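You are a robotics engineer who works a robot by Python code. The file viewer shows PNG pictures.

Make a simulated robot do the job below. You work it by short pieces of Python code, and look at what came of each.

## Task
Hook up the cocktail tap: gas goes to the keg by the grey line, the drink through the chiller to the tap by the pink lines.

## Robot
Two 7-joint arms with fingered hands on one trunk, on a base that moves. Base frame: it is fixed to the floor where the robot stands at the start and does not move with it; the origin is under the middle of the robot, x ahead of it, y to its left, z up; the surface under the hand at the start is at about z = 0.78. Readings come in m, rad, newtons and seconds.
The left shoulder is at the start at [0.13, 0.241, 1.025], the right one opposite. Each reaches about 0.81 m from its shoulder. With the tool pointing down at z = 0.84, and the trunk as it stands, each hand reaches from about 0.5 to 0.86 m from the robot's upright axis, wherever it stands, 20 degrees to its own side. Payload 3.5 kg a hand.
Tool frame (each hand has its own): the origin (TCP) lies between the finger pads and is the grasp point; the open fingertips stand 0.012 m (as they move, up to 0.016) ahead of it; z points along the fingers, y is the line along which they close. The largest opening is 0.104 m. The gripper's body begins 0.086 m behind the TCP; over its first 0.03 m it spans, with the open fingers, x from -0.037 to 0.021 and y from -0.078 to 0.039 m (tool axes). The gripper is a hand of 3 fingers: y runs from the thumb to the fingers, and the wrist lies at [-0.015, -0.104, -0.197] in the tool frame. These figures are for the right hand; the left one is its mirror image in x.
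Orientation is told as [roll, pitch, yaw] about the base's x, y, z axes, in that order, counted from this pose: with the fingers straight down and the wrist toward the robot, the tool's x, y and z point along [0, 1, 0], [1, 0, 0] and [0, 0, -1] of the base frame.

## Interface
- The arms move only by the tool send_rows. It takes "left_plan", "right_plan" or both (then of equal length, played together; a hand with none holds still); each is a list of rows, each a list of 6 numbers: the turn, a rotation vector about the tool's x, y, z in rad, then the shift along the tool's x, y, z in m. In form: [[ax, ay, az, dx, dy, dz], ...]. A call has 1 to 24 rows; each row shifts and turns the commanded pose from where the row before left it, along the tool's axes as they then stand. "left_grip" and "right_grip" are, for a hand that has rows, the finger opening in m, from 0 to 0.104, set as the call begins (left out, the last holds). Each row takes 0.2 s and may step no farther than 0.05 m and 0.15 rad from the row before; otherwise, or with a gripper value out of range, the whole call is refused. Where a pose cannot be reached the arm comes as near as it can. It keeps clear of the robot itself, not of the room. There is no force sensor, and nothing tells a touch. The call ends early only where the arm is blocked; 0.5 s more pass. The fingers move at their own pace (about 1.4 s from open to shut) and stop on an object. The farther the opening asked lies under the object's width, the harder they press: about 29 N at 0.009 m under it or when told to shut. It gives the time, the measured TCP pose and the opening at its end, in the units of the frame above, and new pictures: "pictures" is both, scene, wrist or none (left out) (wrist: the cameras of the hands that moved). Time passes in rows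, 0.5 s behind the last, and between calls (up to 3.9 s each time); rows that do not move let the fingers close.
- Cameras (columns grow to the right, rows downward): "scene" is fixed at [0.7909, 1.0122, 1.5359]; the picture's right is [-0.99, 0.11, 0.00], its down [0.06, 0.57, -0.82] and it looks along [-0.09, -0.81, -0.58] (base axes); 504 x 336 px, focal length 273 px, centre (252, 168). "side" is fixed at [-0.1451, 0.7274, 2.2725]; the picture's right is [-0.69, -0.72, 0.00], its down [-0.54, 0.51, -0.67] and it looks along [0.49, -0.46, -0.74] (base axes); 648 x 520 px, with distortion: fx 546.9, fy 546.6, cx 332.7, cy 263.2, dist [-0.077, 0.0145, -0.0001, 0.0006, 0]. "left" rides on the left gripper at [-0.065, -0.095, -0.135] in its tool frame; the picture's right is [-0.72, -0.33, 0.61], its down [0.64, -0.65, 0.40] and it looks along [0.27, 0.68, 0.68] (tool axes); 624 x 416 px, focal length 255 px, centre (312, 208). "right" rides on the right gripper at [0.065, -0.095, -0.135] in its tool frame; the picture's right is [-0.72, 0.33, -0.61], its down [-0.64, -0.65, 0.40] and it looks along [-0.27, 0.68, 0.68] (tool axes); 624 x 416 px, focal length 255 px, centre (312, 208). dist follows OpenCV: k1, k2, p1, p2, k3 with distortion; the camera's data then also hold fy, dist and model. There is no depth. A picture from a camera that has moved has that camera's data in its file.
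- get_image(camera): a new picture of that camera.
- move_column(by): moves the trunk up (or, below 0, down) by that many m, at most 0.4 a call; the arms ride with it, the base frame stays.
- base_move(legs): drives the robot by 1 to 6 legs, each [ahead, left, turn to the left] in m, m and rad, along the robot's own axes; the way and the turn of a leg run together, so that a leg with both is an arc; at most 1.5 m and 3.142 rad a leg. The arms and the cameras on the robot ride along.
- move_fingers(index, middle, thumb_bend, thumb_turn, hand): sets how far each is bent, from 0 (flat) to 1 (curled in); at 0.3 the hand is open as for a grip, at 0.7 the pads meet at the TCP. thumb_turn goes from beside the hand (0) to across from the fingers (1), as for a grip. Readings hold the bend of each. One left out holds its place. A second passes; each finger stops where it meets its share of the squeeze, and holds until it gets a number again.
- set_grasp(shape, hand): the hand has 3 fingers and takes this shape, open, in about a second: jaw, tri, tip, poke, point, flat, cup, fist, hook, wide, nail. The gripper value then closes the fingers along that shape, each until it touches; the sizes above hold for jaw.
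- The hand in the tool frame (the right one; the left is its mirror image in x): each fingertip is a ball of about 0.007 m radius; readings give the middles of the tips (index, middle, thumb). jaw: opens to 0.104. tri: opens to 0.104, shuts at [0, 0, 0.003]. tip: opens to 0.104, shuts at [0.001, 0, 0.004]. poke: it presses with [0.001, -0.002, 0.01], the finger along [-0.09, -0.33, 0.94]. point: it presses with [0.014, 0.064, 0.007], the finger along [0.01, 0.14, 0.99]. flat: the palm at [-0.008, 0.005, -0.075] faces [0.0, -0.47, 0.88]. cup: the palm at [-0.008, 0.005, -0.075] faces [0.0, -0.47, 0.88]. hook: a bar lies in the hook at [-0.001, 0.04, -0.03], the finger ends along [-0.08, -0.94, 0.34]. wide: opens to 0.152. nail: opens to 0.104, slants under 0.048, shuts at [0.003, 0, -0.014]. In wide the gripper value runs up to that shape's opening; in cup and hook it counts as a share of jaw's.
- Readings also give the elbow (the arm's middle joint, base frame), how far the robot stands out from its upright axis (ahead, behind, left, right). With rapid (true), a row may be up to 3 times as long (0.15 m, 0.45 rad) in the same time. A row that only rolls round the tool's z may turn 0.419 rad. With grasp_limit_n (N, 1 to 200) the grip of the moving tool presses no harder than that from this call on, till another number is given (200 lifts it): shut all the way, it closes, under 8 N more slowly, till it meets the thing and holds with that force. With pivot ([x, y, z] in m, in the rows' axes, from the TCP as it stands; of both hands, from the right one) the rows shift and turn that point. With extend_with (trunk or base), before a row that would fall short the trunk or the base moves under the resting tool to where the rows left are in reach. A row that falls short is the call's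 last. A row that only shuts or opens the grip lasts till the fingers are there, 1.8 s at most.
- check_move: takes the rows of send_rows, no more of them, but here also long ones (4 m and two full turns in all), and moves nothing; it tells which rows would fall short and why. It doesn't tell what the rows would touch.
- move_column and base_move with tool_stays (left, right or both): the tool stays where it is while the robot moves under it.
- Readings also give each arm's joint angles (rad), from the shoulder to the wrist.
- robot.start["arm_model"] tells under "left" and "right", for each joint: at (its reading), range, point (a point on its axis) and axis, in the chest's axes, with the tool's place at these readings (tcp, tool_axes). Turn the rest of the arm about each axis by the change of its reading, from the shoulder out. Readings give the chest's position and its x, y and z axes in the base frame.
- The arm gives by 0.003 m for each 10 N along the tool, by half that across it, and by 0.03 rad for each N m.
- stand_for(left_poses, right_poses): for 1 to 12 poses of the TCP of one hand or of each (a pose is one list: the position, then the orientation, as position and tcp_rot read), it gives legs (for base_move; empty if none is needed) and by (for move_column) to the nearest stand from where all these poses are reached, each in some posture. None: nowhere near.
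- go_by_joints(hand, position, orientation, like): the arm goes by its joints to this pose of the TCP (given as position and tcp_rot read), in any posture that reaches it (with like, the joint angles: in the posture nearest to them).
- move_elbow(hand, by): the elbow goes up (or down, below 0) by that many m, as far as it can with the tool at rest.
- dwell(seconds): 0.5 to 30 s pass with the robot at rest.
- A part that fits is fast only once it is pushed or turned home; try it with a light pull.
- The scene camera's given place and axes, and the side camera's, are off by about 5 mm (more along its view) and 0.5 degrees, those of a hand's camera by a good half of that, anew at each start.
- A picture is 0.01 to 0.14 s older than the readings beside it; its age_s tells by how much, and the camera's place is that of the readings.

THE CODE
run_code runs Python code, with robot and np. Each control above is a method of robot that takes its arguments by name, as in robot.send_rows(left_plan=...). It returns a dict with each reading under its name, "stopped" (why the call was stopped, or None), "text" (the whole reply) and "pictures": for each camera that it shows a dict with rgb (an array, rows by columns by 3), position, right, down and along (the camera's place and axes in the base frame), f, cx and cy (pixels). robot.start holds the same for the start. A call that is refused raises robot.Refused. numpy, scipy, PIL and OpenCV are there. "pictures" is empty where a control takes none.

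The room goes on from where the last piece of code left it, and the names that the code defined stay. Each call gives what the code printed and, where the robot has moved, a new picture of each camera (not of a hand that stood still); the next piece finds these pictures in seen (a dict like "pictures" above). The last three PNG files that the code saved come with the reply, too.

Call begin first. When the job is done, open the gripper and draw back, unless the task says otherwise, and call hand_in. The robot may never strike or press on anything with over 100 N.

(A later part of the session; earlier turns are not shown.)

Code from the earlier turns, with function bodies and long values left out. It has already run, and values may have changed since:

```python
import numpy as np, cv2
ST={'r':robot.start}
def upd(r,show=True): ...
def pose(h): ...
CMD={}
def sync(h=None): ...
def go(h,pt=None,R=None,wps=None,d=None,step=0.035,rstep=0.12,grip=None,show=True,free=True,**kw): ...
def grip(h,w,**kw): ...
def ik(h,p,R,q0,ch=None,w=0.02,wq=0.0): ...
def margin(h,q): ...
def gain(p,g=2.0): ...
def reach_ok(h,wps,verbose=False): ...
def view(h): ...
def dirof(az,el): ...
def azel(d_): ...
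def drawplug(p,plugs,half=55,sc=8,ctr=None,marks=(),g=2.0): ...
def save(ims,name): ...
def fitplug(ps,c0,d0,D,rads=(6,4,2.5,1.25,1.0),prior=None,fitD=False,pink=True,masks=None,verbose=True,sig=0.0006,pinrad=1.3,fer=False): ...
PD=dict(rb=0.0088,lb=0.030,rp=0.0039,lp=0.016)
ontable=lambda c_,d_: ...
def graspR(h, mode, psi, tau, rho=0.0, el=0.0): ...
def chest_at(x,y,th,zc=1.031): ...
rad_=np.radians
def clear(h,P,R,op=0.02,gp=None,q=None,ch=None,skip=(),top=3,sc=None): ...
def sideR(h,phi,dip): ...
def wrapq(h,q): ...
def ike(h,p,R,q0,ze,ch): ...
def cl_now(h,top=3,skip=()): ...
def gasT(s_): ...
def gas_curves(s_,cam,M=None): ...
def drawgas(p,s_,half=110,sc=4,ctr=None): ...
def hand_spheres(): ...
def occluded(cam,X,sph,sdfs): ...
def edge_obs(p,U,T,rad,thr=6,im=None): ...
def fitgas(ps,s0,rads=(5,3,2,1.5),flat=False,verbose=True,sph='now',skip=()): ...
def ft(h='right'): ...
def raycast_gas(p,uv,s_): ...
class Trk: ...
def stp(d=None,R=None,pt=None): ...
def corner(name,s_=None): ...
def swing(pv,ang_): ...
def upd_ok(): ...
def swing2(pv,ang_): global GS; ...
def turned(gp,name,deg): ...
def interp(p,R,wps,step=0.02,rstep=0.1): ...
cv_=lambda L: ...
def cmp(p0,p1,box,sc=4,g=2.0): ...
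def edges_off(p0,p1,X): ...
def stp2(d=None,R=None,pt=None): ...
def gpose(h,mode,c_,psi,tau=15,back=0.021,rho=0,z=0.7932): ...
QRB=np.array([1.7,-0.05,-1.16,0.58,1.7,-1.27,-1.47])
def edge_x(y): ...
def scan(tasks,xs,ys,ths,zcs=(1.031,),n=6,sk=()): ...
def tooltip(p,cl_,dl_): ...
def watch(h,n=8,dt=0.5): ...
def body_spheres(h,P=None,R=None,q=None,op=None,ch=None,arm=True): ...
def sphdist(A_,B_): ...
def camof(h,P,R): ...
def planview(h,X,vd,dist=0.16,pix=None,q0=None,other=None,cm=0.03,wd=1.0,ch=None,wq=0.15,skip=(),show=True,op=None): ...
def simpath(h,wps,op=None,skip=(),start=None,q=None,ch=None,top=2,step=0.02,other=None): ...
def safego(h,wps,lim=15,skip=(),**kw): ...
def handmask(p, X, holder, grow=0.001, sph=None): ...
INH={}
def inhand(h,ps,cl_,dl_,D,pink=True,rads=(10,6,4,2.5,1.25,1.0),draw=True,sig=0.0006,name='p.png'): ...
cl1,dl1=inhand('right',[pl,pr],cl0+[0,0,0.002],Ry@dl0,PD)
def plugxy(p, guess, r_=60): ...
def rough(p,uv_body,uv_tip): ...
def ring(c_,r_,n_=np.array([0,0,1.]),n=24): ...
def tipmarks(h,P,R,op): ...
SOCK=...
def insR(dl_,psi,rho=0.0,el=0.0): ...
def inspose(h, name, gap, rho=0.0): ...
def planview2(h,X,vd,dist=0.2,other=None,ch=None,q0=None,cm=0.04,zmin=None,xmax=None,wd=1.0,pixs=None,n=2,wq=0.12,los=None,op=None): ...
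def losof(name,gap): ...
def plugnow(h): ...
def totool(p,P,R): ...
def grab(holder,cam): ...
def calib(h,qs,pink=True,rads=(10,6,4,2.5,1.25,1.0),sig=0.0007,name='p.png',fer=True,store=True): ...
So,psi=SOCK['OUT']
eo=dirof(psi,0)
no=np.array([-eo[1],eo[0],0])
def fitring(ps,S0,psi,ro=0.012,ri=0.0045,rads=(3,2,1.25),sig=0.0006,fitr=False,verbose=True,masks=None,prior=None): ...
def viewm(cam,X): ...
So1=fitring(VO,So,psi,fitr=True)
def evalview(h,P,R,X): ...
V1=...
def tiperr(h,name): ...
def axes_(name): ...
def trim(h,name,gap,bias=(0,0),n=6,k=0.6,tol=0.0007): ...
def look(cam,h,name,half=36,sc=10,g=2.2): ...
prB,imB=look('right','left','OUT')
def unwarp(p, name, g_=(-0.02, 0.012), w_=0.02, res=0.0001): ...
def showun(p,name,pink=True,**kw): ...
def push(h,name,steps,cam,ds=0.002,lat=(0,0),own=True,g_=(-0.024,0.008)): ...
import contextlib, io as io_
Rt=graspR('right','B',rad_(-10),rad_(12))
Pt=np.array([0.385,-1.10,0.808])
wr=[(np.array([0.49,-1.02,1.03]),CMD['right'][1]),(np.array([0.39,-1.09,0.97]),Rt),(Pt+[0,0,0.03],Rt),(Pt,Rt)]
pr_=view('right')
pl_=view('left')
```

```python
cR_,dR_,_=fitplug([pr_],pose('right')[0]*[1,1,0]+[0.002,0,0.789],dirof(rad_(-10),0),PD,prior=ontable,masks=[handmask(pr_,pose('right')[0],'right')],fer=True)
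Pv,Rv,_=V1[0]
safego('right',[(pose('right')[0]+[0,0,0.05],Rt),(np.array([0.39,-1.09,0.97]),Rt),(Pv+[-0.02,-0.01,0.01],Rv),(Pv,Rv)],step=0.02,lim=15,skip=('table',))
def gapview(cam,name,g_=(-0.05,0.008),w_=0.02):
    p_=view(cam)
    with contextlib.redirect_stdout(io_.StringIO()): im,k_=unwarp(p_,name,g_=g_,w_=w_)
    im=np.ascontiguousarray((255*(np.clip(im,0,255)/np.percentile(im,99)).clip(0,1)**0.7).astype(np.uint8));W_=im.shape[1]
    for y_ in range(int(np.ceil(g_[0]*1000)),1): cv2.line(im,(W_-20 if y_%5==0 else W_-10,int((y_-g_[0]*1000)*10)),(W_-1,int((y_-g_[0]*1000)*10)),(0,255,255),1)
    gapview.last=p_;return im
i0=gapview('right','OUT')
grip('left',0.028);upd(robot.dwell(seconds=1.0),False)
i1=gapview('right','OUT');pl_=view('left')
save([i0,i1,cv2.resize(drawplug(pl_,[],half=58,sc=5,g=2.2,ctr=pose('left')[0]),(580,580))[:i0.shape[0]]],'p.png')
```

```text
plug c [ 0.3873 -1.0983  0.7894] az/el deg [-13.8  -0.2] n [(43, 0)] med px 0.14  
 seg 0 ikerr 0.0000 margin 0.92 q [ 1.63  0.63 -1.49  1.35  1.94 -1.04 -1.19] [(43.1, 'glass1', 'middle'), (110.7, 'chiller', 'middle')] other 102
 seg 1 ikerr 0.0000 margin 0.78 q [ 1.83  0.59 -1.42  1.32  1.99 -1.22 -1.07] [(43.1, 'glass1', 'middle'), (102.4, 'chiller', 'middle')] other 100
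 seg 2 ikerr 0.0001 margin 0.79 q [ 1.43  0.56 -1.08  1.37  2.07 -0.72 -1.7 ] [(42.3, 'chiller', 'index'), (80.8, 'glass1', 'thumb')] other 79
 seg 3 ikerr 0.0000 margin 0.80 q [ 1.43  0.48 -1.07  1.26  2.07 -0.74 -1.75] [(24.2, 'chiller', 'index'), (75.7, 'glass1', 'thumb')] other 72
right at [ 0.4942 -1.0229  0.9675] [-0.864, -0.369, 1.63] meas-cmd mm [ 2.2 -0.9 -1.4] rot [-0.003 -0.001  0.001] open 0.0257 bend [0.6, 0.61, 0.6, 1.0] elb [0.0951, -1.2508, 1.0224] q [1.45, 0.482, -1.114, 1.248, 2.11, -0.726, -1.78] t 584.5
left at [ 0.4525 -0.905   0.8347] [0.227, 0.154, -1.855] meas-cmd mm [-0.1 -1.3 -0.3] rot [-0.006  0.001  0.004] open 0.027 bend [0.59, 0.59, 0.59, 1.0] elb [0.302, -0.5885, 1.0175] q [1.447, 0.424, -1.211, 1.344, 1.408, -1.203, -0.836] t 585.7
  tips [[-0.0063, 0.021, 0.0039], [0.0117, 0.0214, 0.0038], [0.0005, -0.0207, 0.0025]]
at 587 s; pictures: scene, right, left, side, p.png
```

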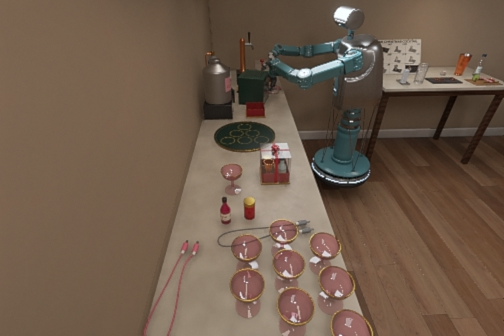

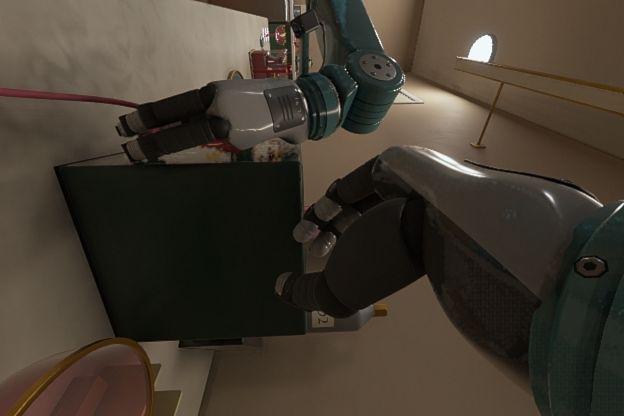

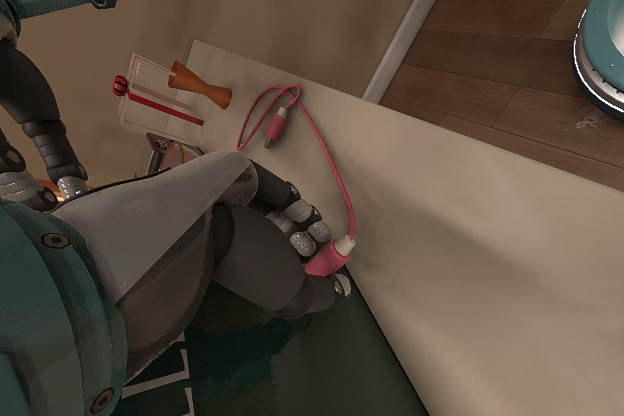

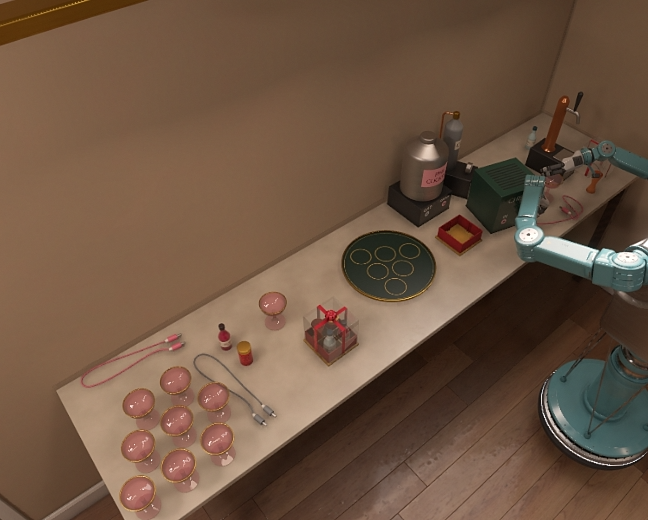

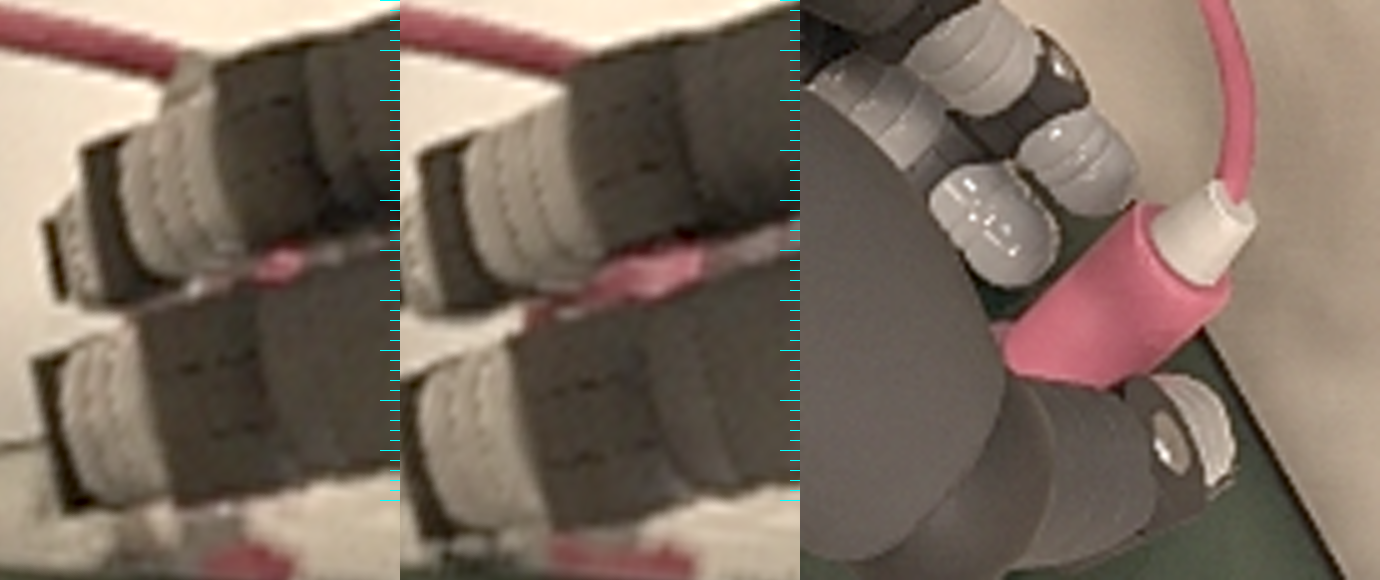

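```python
sync('left');go('left',d=-0.006*eo,step=0.003);go('left',d=-0.015*eo+[0,0,0.035]-0.02*no,step=0.012)
i1=gapview('right','OUT');pr_=gapview.last;pl_=view('left')
def fitseated(ps,name,D,gap0=0.004,pink=True,draw=True):
    S_,psi_=SOCK[name];e_=dirof(psi_,0);c0_=S_-e_*(0.015+gap0)
    ms=[]
    for p_ in ps:
        m=handmask(p_,c0_,None).astype(np.uint8)
        ms.append(m>0)
    c_,d_,_=fitplug(ps,c0_,e_,D,masks=ms,pink=pink,fer=True,pinrad=0,rads=(5,3,2,1.25))
    A_=axes_(name);fr=A_@(c_+0.015*d_-S_);az_,el_=azel(d_)
    print('front of body mm',np.round(fr*1000,1),'ang',np.round(np.degrees([az_-psi_,el_]),1))
    return c_,d_
c_,d_=fitseated([pl_,pr_],'OUT',PD)
save([i1]+[drawplug(p_,[(c_+o_,d_,PD)],half=58,sc=5,g=2.2)[:i1.shape[0]] for p_,o_ in zip((pl_,pr_),fitplug.off)],'p.png')
```

```text
left at [ 0.4473 -0.9024  0.8338] [0.227, 0.154, -1.855] meas-cmd mm [ 0.3  0.5 -1. ] rot [0. 0. 0.] open 0.0279 bend [0.59, 0.59, 0.59, 1.0] elb [0.3005, -0.58, 1.0165] q [1.44, 0.44, -1.211, 1.379, 1.4, -1.201, -0.815] t 587.6
left at [ 0.4236 -0.9167  0.8691] [0.227, 0.154, -1.855] meas-cmd mm [-2.5 -0.3 -0.4] rot [0. 0. 0.] open 0.0279 bend [0.59, 0.59, 0.59, 1.0] elb [0.3074, -0.5832, 1.029] q [1.487, 0.435, -1.197, 1.482, 1.393, -1.26, -0.695] t 588.8
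plug c [ 0.4546 -0.9045  0.8296] az/el deg [-19.3  -0.5] n [(37, 0), (39, 0)] med px 0.18  [[-0.4, 0.7, -0.1], [0.4, -0.7, 0.1]]
front of body mm [-5.6 -0.1  1.4] ang [ 0.9 -0.5]
at 589 s; pictures: scene, left, side, p.png
```

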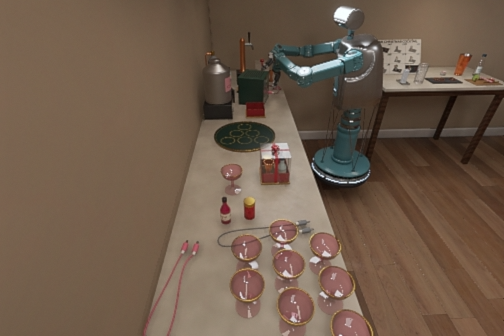

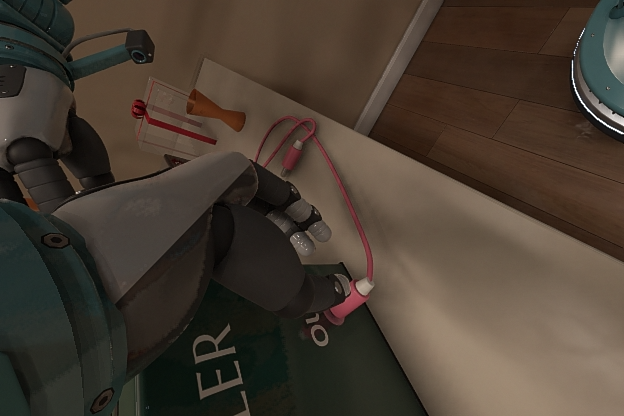

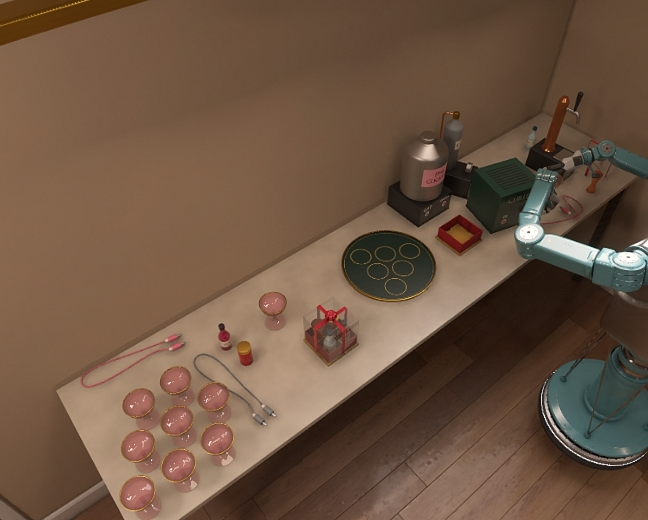

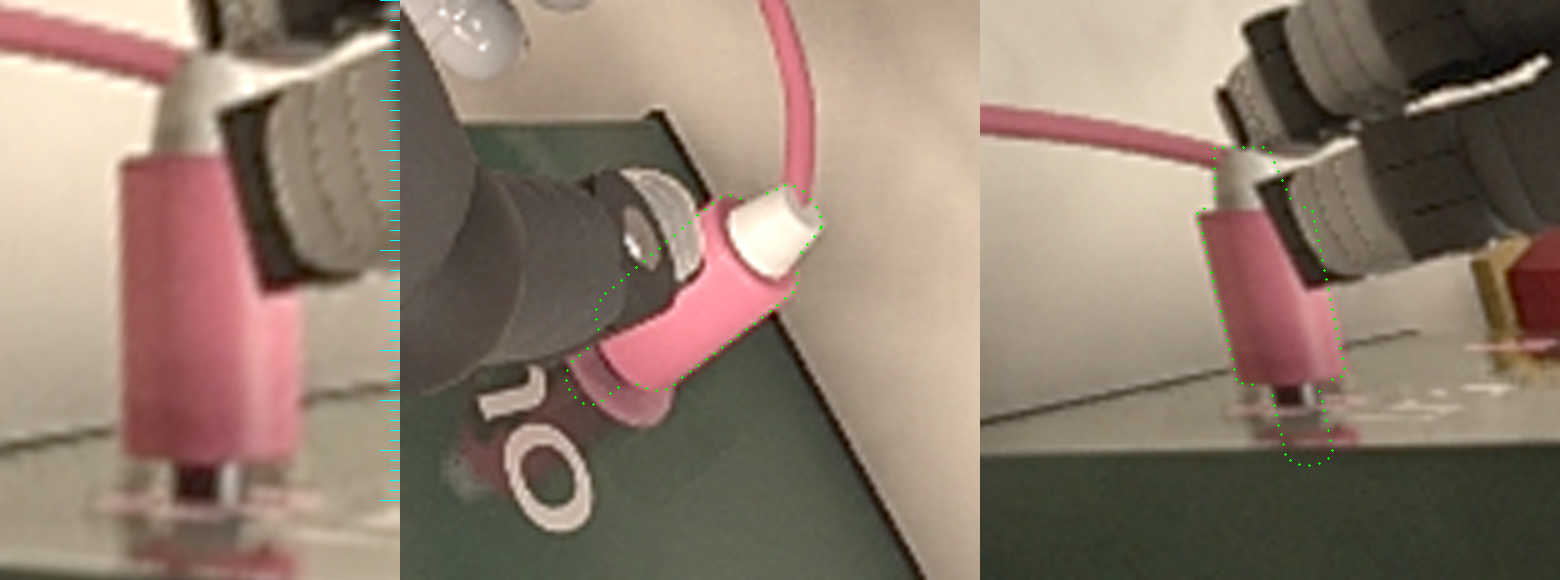

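```python
def deepgrip(h,tau,D,mode='B',along=0.0068,z0=0.002):
    sg=1 if (h=='left')==(mode=='B') else -1
    dl_=np.array([sg*np.cos(rad_(tau)),0,np.sin(rad_(tau))]);INH[h]=(np.array([0,0,z0])+along*dl_,dl_,D)
deepgrip('left',18,PD)
SOCK['OUT']=(So1+[0,0,0.0007],psi)
Pg,Rg=inspose('left','OUT',-0.0117,-10)
print(clear('left',*inspose('left','OUT',-0.016,-10),0.016))
safego('left',[(Pg+[0,0,0.03]-0.003*eo,Rg),(Pg+[0,0,0.0],Rg)],step=0.008,lim=3)
trim('left','OUT',-0.0117,n=4)
pl_=view('left');i1=gapview('right','OUT')
save([i1,drawplug(pl_,[(*tooltip(pl_,*INH['left'][:2]),PD)],half=58,sc=5,g=2.2)[:i1.shape[0]]],'p.png')
```

```text
[(4.0, 'chiller', 'middle'), (35.5, 'table', 'index'), (119.9, 'glass1', 'middle')]
 seg 0 ikerr 0.0000 margin 0.77 q [ 1.47  0.48 -1.2   1.48  1.38 -1.22 -0.85] [(11.3, 'chiller', 'middle'), (64.4, 'table', 'index')] other 62
 seg 1 ikerr 0.0000 margin 0.82 q [ 1.42  0.47 -1.22  1.44  1.36 -1.16 -0.89] [(8.3, 'chiller', 'middle'), (34.4, 'table', 'index')] other 76
left at [ 0.4491 -0.9004  0.8307] [0.314, 0.182, -1.921] meas-cmd mm [0.2 1.9 0.1] rot [ 0.007 -0.002  0.002] open 0.0279 bend [0.59, 0.59, 0.59, 1.0] elb [0.2997, -0.5718, 1.0145] q [1.435, 0.468, -1.237, 1.438, 1.361, -1.159, -0.876] t 590.9
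  err mm [-0.5  2.   0.1] ang [ 0.1 -0. ]
  err mm [0.2 0.6 0.6] ang [ 0.3 -0. ]
  err mm [-0.2  0.6  0.2] ang [0.3 0. ]
at 592 s; pictures: scene, left, side, p.png
```

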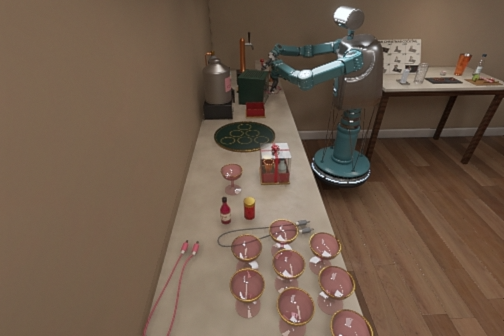

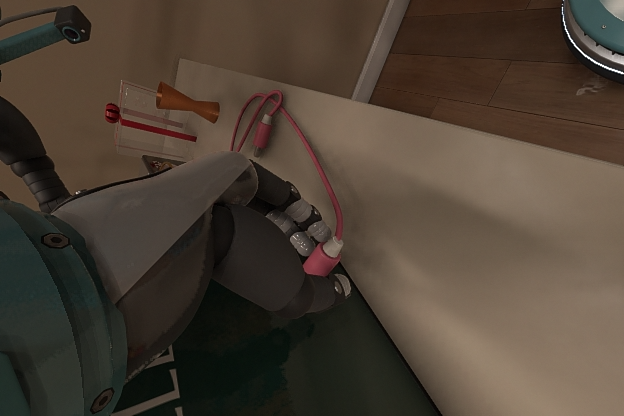

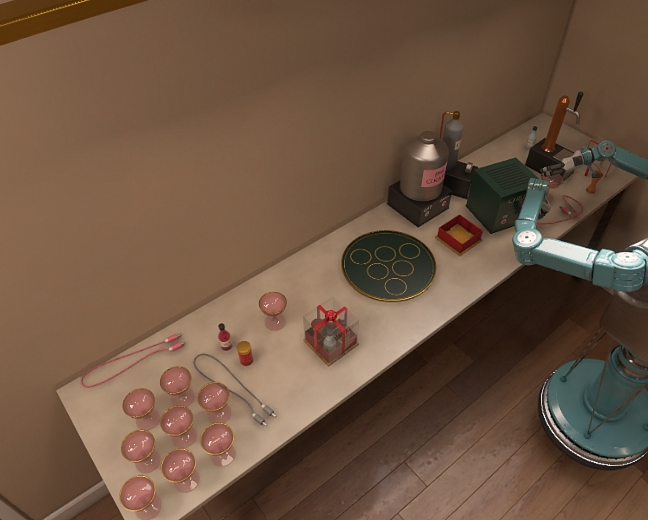

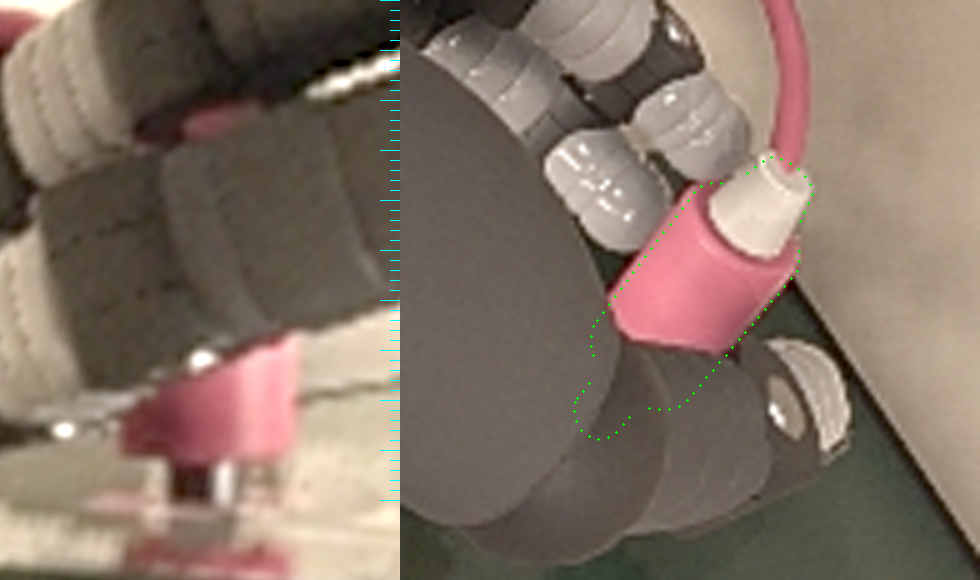

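```python
grip('left',0.0,grasp_limit_n=20);upd(robot.dwell(seconds=0.5),False);print(ST['r']['left_opening'])
push('left','OUT',5,'right',ds=0.0015)
```

```text
left at [ 0.449  -0.9024  0.8308] [0.315, 0.182, -1.918] meas-cmd mm [0.5 0.9 0.5] rot [ 0.005 -0.003  0.004] open 0.0116 bend [0.68, 0.66, 0.64, 1.0] elb [0.2981, -0.5742, 1.017] q [1.433, 0.464, -1.237, 1.438, 1.358, -1.155, -0.873] t 593.5
  tips [[-0.0069, 0.0105, 0.0042], [0.0113, 0.0138, 0.0035], [-0.0003, -0.0153, 0.0013]]
0.0113
tip mm [12.1  0.2  0.1] ang [ 0.3 -0. ] cmd-meas [ 1.2 -1.  -0.4] open 0.0113 [-8.3 10.8 -1. ]
tip mm [11.9 -0.7 -0.2] ang [ 0.2 -0.1] cmd-meas [ 2.8 -0.2 -0.2] open 0.0113 [-8.3 10.8 -1. ]
tip mm [13.1  0.2  0.2] ang [ 0.2 -0.2] cmd-meas [ 3.1 -1.  -0.7] open 0.0113 [-8.3 10.8 -1.5]
tip mm [13.6  0.1  0.4] ang [ 0.1 -0.3] cmd-meas [ 4.1 -1.  -0.9] open 0.0113 [-8.3 10.8 -2.1]
tip mm [14.5 -2.2 -1.7] ang [ 0.  -0.5] cmd-meas [4.8 1.2 1. ] open 0.0117 [-7.1 11.3 -2.1]
at 596 s; pictures: scene, left, side, p.png
```

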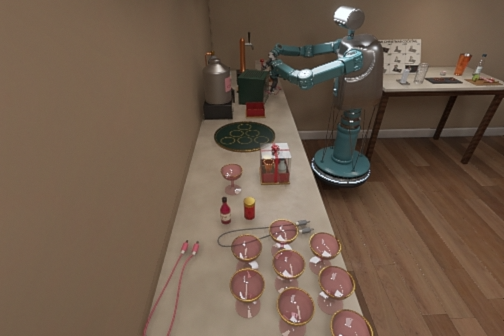

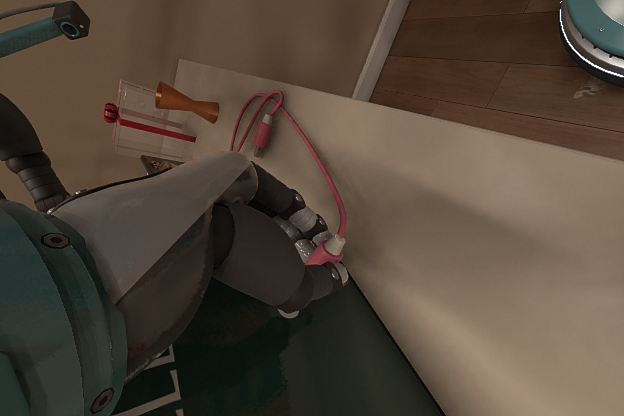

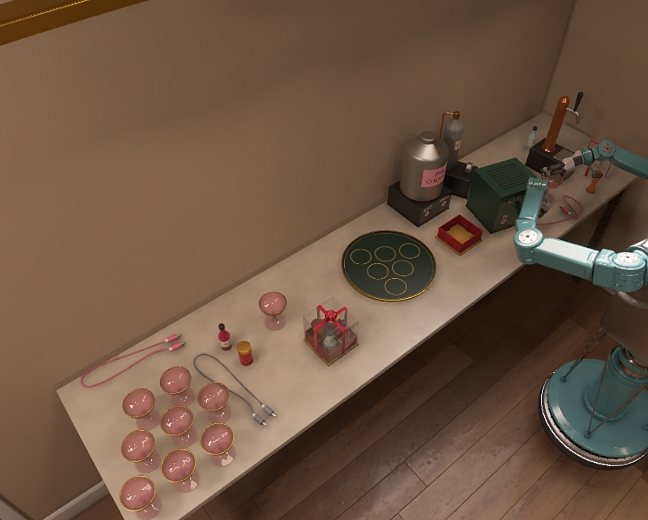

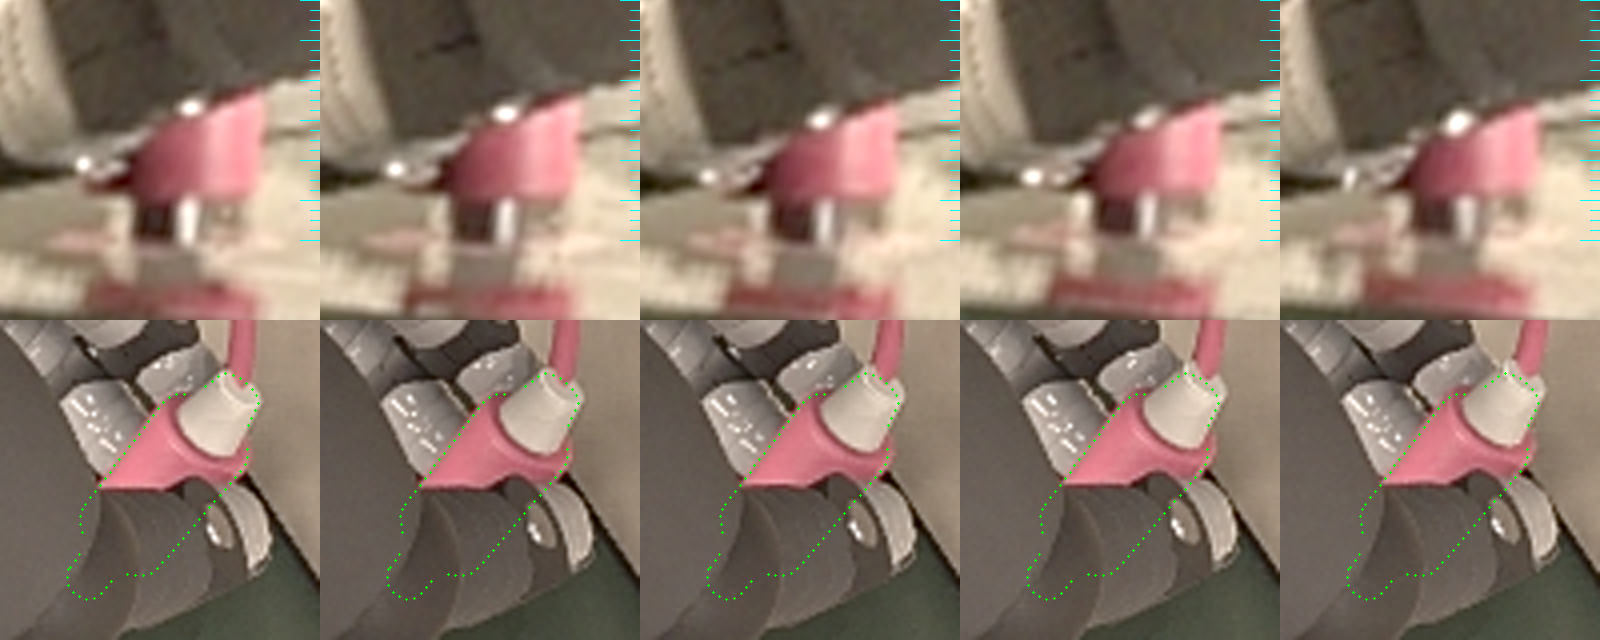

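```python
go('left',d=-0.004*eo,step=0.002,free=False)
push('left','OUT',5,'right',ds=-0.0015)
```

```text
left at [ 0.4497 -0.9045  0.8293] [0.31, 0.181, -1.923] meas-cmd mm [-2.1  0.  -1. ] rot [0.005 0.002 0.   ] open 0.0116 bend [0.67, 0.67, 0.63, 1.0] elb [0.3036, -0.5795, 1.0165] q [1.435, 0.454, -1.236, 1.419, 1.363, -1.161, -0.885] t 596.7
tip mm [11.9 -0.7 -0.5] ang [ 0.1 -0.1] cmd-meas [ 1.8 -0.2  0.1] open 0.0116 [-6.7 10.9 -1.3]
tip mm [11.5 -0.4 -0.2] ang [ 0.3 -0.1] cmd-meas [ 0.7 -0.4 -0.2] open 0.0116 [-6.7 10.9  0. ]
tip mm [11.7 -1.3 -1.3] ang [0.3 0.1] cmd-meas [-0.9  0.6  1. ] open 0.0115 [-5.9 10.9  0. ]
tip mm [ 9.7 -0.7  1. ] ang [0.3 0.2] cmd-meas [-0.5 -0.1 -1.2] open 0.0114 [-5.9 10.9  0.8]
tip mm [ 9.2 -0.5  0.9] ang [0.5 0.3] cmd-meas [-1.5 -0.1 -1.1] open 0.0114 [-5.9 10.9  0.8]
at 600 s; pictures: scene, left, side, p.png
```

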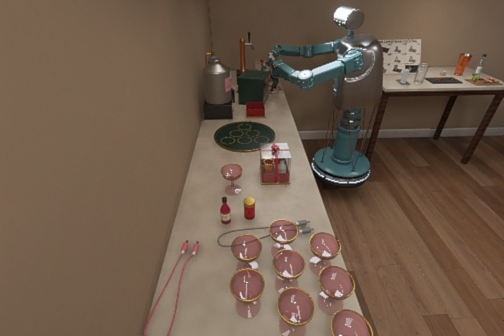

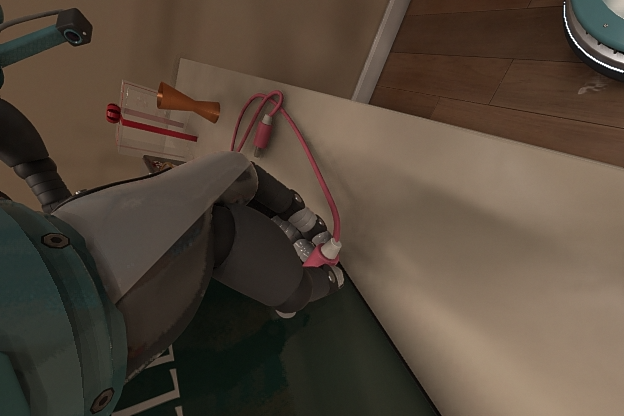

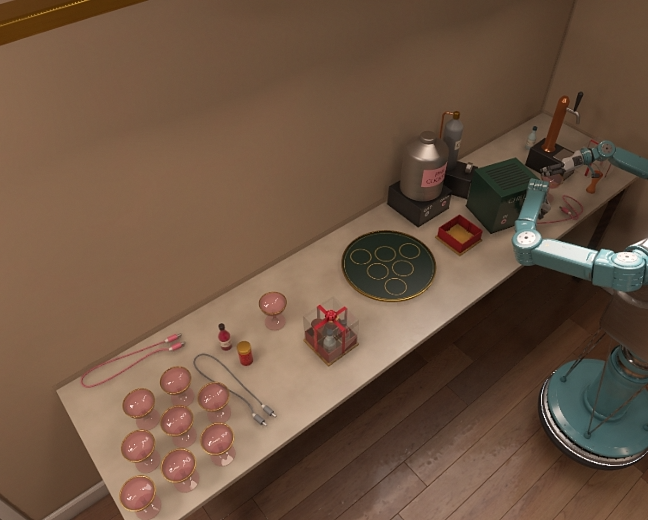

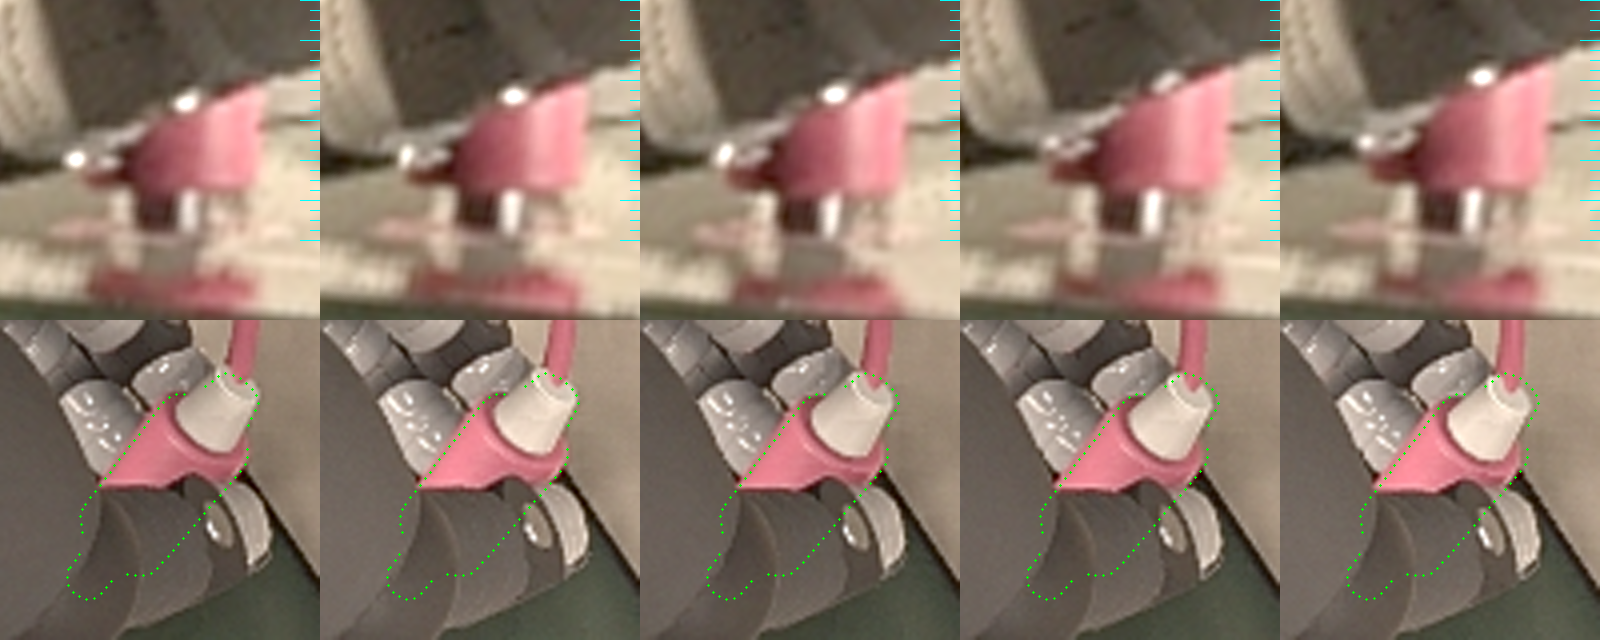

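```python
go('left',d=0.009*eo,step=0.002,free=False)
push('left','OUT',4,'right',ds=0.0015)
go('left',d=-0.010*eo,step=0.002,free=False);print(tiperr('left','OUT'))
```

```text
left at [ 0.4481 -0.9039  0.8288] [0.31, 0.181, -1.92] meas-cmd mm [-5.1  1.1 -1.5] rot [0.005 0.002 0.003] open 0.0116 bend [0.67, 0.66, 0.63, 1.0] elb [0.302, -0.5767, 1.0153] q [1.431, 0.456, -1.232, 1.421, 1.361, -1.162, -0.885] t 601.0
tip mm [13.  -0.7 -0.9] ang [ 0.1 -0.5] cmd-meas [ 5.3 -0.2  0.3] open 0.0116 [-5.9 11.7 -1.1]
tip mm [13.6 -0.9 -1.4] ang [ 0.1 -0.5] cmd-meas [ 6.1 -0.   0.8] open 0.0116 [-5.9 11.7 -2.4]
tip mm [14.4 -2.4 -3.6] ang [ 0.1 -0.5] cmd-meas [6.8 1.5 3. ] open 0.0115 [-5.9 11.7 -2.4]
tip mm [14.6 -2.5 -3.6] ang [ 0.  -0.6] cmd-meas [8.1 1.5 2.8] open 0.0115 [-5.9 11.7 -1.4]
left at [ 0.4484 -0.9029  0.8305] [0.316, 0.179, -1.915] meas-cmd mm [-1.1  0.7  0.2] rot [ 0.001 -0.003  0.007] open 0.0108 bend [0.67, 0.66, 0.64, 1.0] elb [0.3011, -0.5736, 1.0151] q [1.428, 0.463, -1.229, 1.436, 1.353, -1.161, -0.874] t 604.1
(array([ 0.0114, -0.0004, -0.0001]), array([0.4598, 0.1038]))
at 604 s; pictures: scene, side, p.png
```

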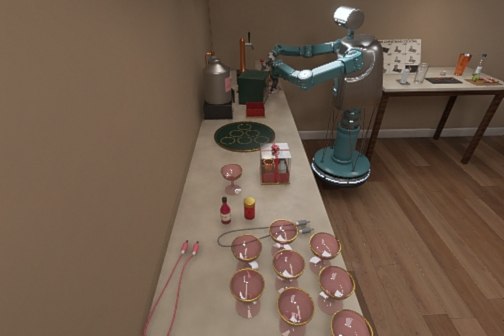

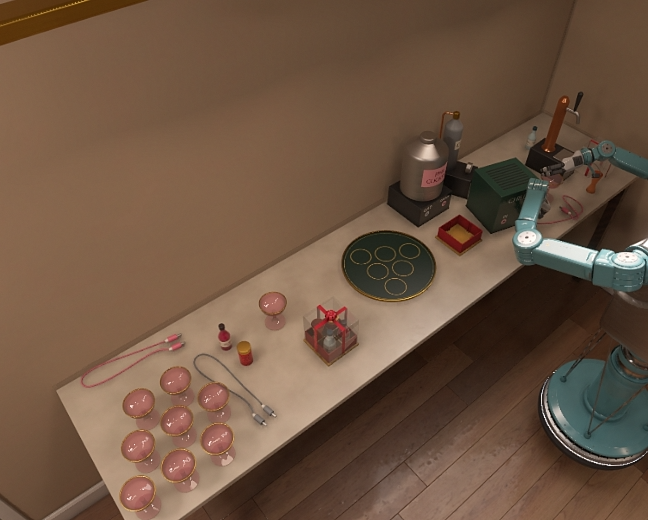

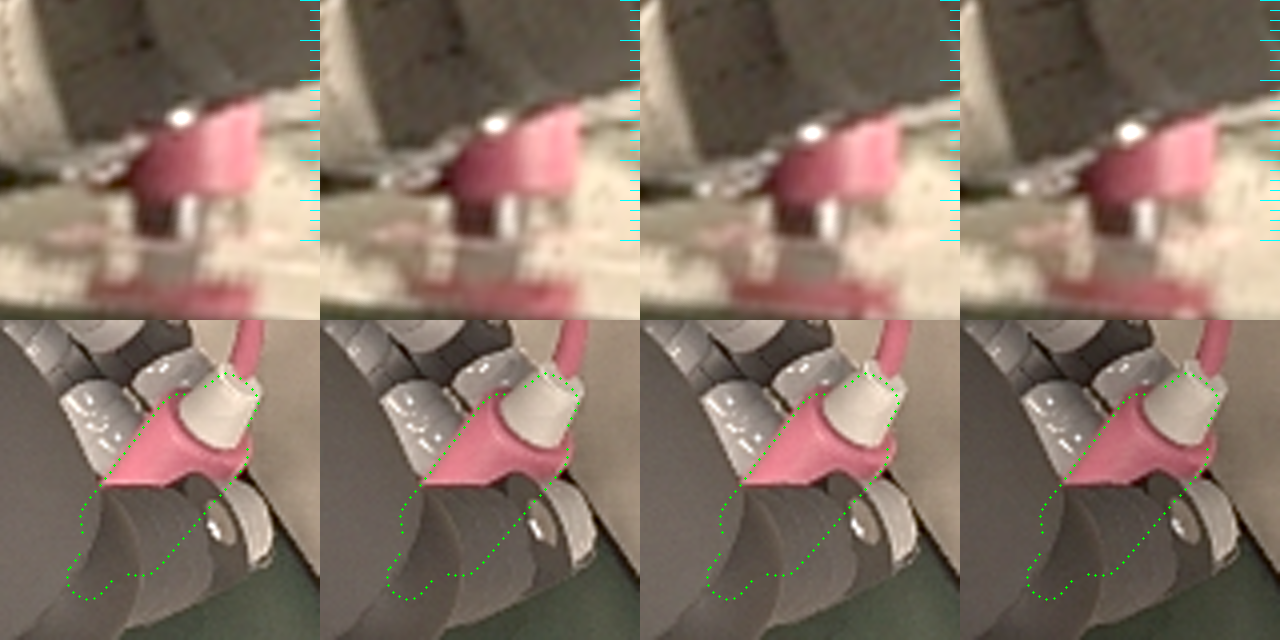

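```python
grip('left',0.028);sync('left')
go('left',d=-0.004*eo+[0,0,0.03],step=0.008);
safego('left',[(CMD['left'][0]+[-0.04,0.02,0.06],CMD['left'][1]),(np.array([0.40,-0.84,1.03]),CMD['left'][1])],step=0.02,lim=5)
i1=gapview('right','OUT');save(i1,'p.png')
for tau in(0,4,8):
    deepgrip('right',tau,PD,along=0.004,z0=0.005)
    for rho in(0,10,20):
        print(tau,rho,[clear('right',*inspose('right','TAP',g_,rho),0.014,top=3) for g_ in(-0.012,0.012)])
```

```text
left at [ 0.4492 -0.903   0.8291] [0.313, 0.182, -1.919] meas-cmd mm [-0.3  0.6 -1.2] rot [ 0.005 -0.001  0.004] open 0.0284 bend [0.59, 0.6, 0.58, 1.0] elb [0.2999, -0.5753, 1.0152] q [1.429, 0.459, -1.229, 1.429, 1.354, -1.162, -0.88] t 606.3
  tips [[-0.0067, 0.0213, 0.0051], [0.0111, 0.0206, 0.0028], [0.0004, -0.022, 0.0024]]
left at [ 0.4457 -0.8999  0.8595] [0.313, 0.181, -1.918] meas-cmd mm [0.3 1.7 0.4] rot [-0.001  0.     0.001] open 0.0284 bend [0.59, 0.6, 0.58, 1.0] elb [0.3029, -0.5707, 1.026] q [1.471, 0.473, -1.204, 1.475, 1.375, -1.218, -0.841] t 607.6
 seg 0 ikerr 0.0000 margin 0.68 q [ 1.54  0.57 -1.16  1.72  1.42 -1.32 -0.67] [(22.9, 'chiller', 'middle'), (77.8, 'table', 'index')] other 69
 seg 1 ikerr 0.0000 margin 0.50 q [ 1.74  0.64 -1.06  1.73  1.63 -1.51 -0.66] [(59.5, 'chiller', 'middle'), (141.3, 'table', 'index')] other 87
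left at [ 0.4025 -0.8398  1.029 ] [0.313, 0.181, -1.92] meas-cmd mm [ 2.5  0.2 -1. ] rot [-0.001  0.    -0.001] open 0.0284 bend [0.59, 0.6, 0.58, 1.0] elb [0.303, -0.5227, 1.1041] q [1.747, 0.648, -1.065, 1.726, 1.635, -1.506, -0.668] t 610.0
0 0 [[(1.0, 'tapstand', 'middle'), (21.1, 'lid', 'heel'), (44.0, 'table', 'index')], [(20.5, 'lid', 'heel'), (24.9, 'tapstand', 'middle'), (33.9, 'jigger', 'index')]]
0 10 [[(0.3, 'tapstand', 'middle'), (17.4, 'tower', 'wrist'), (41.0, 'lid', 'flange')], [(24.3, 'tapstand', 'middle'), (33.0, 'tower', 'wrist'), (33.9, 'jigger', 'index')]]
0 20 [[(-8.9, 'tower', 'wrist'), (-0.2, 'tapstand', 'middle'), (39.2, 'table', 'index')], [(13.7, 'tower', 'wrist'), (23.5, 'tapstand', 'middle'), (33.8, 'jigger', 'index')]]
4 0 [[(3.7, 'tapstand', 'middle'), (21.6, 'lid', 'heel'), (43.6, 'table', 'index')], [(21.0, 'lid', 'heel'), (27.7, 'tapstand', 'middle'), (33.8, 'jigger', 'index')]]
4 10 [[(3.6, 'tapstand', 'middle'), (26.0, 'tower', 'wrist'), (41.1, 'table', 'index')], [(27.6, 'tapstand', 'middle'), (33.6, 'jigger', 'thumb'), (41.1, 'lid', 'flange')]]
4 20 [[(3.5, 'tapstand', 'middle'), (4.2, 'tower', 'wrist'), (38.8, 'table', 'index')], [(27.4, 'tower', 'wrist'), (27.5, 'tapstand', 'middle'), (32.4, 'jigger', 'thumb')]]
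8 0 [[(5.0, 'tapstand', 'middle'), (21.0, 'lid', 'heel'), (43.2, 'table', 'index')], [(20.4, 'lid', 'heel'), (29.0, 'tapstand', 'middle'), (31.4, 'jigger', 'index')]]
8 10 [[(5.0, 'tapstand', 'middle'), (36.2, 'tower', 'wrist'), (40.7, 'table', 'index')], [(29.0, 'tapstand', 'middle'), (30.9, 'jigger', 'thumb'), (40.7, 'table', 'index')]]
8 20 [[(5.0, 'tapstand', 'middle'), (17.8, 'tower', 'wrist'), (38.4, 'table', 'index')], [(29.0, 'tapstand', 'middle'), (29.8, 'jigger', 'thumb'), (38.4, 'table', 'index')]]
at 610 s; pictures: scene, left, side, p.png
```

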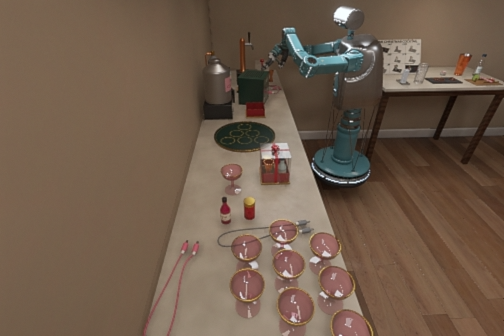

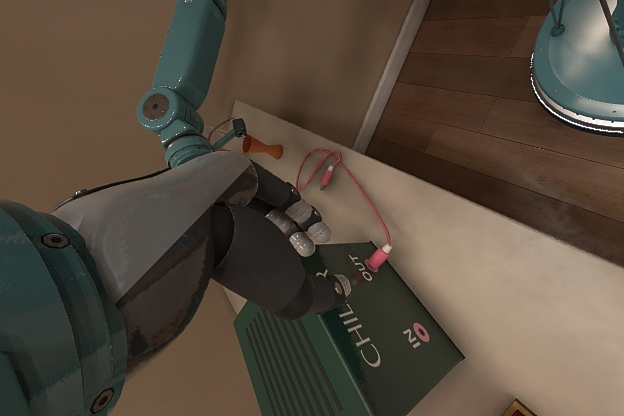

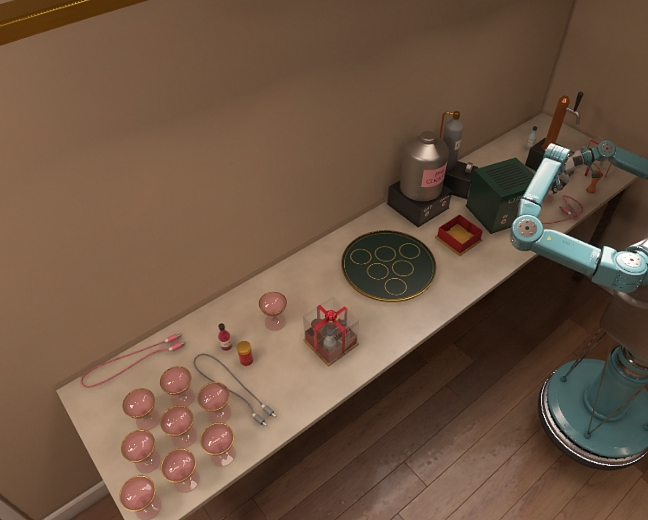

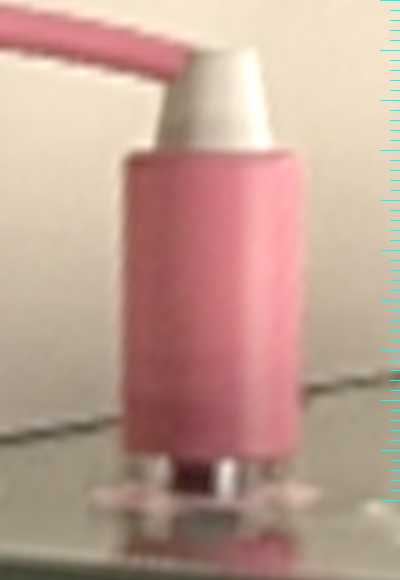

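```python
deepgrip('right',7,PD,along=0.0045,z0=0.005)
Pi,Ri=inspose('right','TAP',0.0,8);Pk,Rk=gpose('right','B',cR_,azel(dR_)[0],tau=7,back=0.020)
o=scan([('right',Pi,Ri,QRB),('right',Pk,Rk,QRB),('right',Pi+[-0.03,0.05,0.15],Ri,QRB)],(-0.2,-0.15,-0.1),(-1.2,-1.1,-1.0,-0.9),(-0.3,-0.15,0,0.15),(1.1,),n=8)
St,pst=SOCK['TAP'];et=dirof(pst,0);nt=np.array([-et[1],et[0],0]);Xt_=St-0.008*et
for bs in [(-0.15,-1.1,-0.15),(-0.12,-1.15,-0.15)]:
    ch=chest_at(*bs,1.1);qr,e_,_=ik('right',Pi,Ri,QRB,ch);O_=body_spheres('right',Pi,Ri,qr,0.014,ch);print(bs,np.round(qr,2),margin('right',qr).min())
    for az_,el_ in((-80,-30),(-75,-65)):
        planview2('left',Xt_,dirof(rad_(az_),rad_(el_)),0.22,q0=np.array([1.7,0.3,-1.2,1.3,1.6,-1.2,-1.0]),other=O_,ch=ch,los=losof('TAP',0.004)[:2],n=2,wd=3,cm=0.035,pixs=[(120,320),(150,150),(230,90),(90,110),(70,230)])
```

```text
(0.68, (-0.1, -1.2, 0.15, 1.1), [[1.46, 0.85, -1.26, 1.74, 1.53, -1.17, -0.62], [1.34, 0.39, -1.37, 1.83, 0.92, -1.07, 0.19], [1.88, 0.75, -1.33, 1.8, 1.75, -1.32, -0.36]])
(0.66, (-0.15, -1.2, 0.15, 1.1), [[1.49, 0.74, -1.24, 1.48, 1.58, -1.2, -0.78], [1.36, 0.36, -1.32, 1.63, 1.03, -1.03, 0.01], [1.87, 0.67, -1.33, 1.55, 1.76, -1.35, -0.53]])
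(0.63, (-0.1, -1.1, -0.15, 1.1), [[1.53, 0.53, -1.29, 1.35, 1.66, -1.26, -0.99], [1.36, 0.27, -1.37, 1.69, 1.12, -1.03, -0.16], [1.87, 0.5, -1.33, 1.48, 1.84, -1.38, -0.72]])
(0.63, (-0.1, -1.1, 0, 1.1), [[1.48, 0.81, -1.25, 1.56, 1.66, -1.23, -0.91], [1.31, 0.49, -1.32, 1.87, 1.06, -1.05, -0.05], [1.86, 0.76, -1.32, 1.68, 1.84, -1.37, -0.63]])
(0.62, (-0.2, -1.2, 0.15, 1.1), [[1.52, 0.59, -1.21, 1.15, 1.6, -1.25, -0.96], [1.39, 0.3, -1.28, 1.39, 1.14, -0.99, -0.2], [1.87, 0.55, -1.32, 1.26, 1.76, -1.39, -0.7]])
(0.6, (-0.15, -1.1, 0, 1.1), [[1.52, 0.66, -1.23, 1.26, 1.67, -1.28, -1.06], [1.34, 0.42, -1.28, 1.66, 1.17, -1.02, -0.23], [1.87, 0.64, -1.33, 1.41, 1.84, -1.41, -0.78]])
(0.6, (-0.15, -1.1, 0.15, 1.1), [[1.43, 0.94, -1.17, 1.47, 1.69, -1.25, -1.0], [1.27, 0.66, -1.23, 1.84, 1.12, -1.02, -0.12], [1.86, 0.91, -1.31, 1.6, 1.85, -1.4, -0.71]])
(0.58, (-0.15, -1.1, -0.15, 1.1), [[1.57, 0.35, -1.25, 0.98, 1.66, -1.32, -1.18], [1.4, 0.19, -1.35, 1.45, 1.24, -1.0, -0.35], [1.87, 0.35, -1.32, 1.17, 1.84, -1.43, -0.89]])
(-0.15, -1.1, -0.15) [ 1.57  0.35 -1.25  0.98  1.66 -1.32 -1.18] 0.6878631393637904
view left P [ 0.598 -1.222  0.929] rpy [ 0.61 -0.55 -1.48] q [ 1.44  0.26 -1.1   1.04  1.51 -0.4  -0.97] pix [533. 108.] dist 0.228 az/el [-80. -30.] cost 0.01 occ [0 0] [(34.1, 'chiller', 'forearm'), (34.5, 'tower', 'middle')] other 90
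view left P [ 0.558 -1.261  0.941] rpy [ 0.87 -0.37 -1.93] q [ 1.4   0.18 -0.96  1.04  1.68 -0.64 -1.59] pix [473. 150.] dist 0.228 az/el [-80. -30.] cost 0.02 occ [0 0] [(34.5, 'tower', 'middle'), (43.1, 'glass1', 'camera')] other 35
view left P [ 0.574 -1.2    0.887] rpy [-0.1  -0.01 -0.34] q [ 1.7   0.03 -1.36  0.76  1.07 -1.02  0.62] pix [553. 230.] dist 0.222 az/el [-75. -65.] cost 0.04 occ [0 0] [(35.0, 'glass1', 'thumb'), (35.0, 'tapstand', 'index')] other 86
view left P [ 0.576 -1.232  0.907] rpy [-0.37 -0.13 -0.28] q [ 1.62  0.12 -1.25  0.91  1.03 -0.86  0.78] pix [507. 321.] dist 0.240 az/el [-75. -65.] cost 0.06 occ [0 0] [(34.0, 'tapstand', 'thumb'), (34.8, 'tower', 'index')] other 70
(-0.12, -1.15, -0.15) [ 1.55  0.37 -1.3   1.22  1.62 -1.25 -0.96] 0.7531949068425299
view left P [ 0.558 -1.261  0.94 ] rpy [ 0.87 -0.37 -1.93] q [ 1.3   0.38 -0.94  1.36  1.59 -0.64 -1.41] pix [473. 150.] dist 0.228 az/el [-80. -30.] cost 0.01 occ [0 0] [(34.5, 'tower', 'middle'), (39.2, 'chiller', 'forearm')] other 35
view left P [ 0.58  -1.228  0.915] rpy [ 0.87 -0.08 -1.76] q [ 1.49  0.45 -1.24  1.42  1.19 -0.63 -0.95] pix [393.  90.] dist 0.238 az/el [-80. -30.] cost 0.03 occ [0 0] [(34.0, 'tower', 'middle'), (34.8, 'tapstand', 'index')] other 41
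view left P [ 0.375 -1.312  0.933] rpy [0.64 0.91 2.49] q [ 1.63  0.25 -1.26  1.57  1.65 -1.38 -2.83] pix [485. 148.] dist 0.247 az/el [-72. -65.] cost 1.31 occ [0 1] [(34.8, 'jigger', 'index'), (55.8, 'lid', 'thumb')] other 33
view left P [ 0.465 -1.318  1.11 ] rpy [ 1.09  0.33 -2.55] q [ 1.79  0.24 -1.01  1.37  1.71 -1.16 -1.85] pix [558.  96.] dist 0.361 az/el [-77. -62.] cost 1.66 occ [0 0] [(34.4, 'tower', 'thumb'), (132.8, 'chiller', 'elbow')] other 19
at 610 s; pictures: none, as the robot has not moved
```

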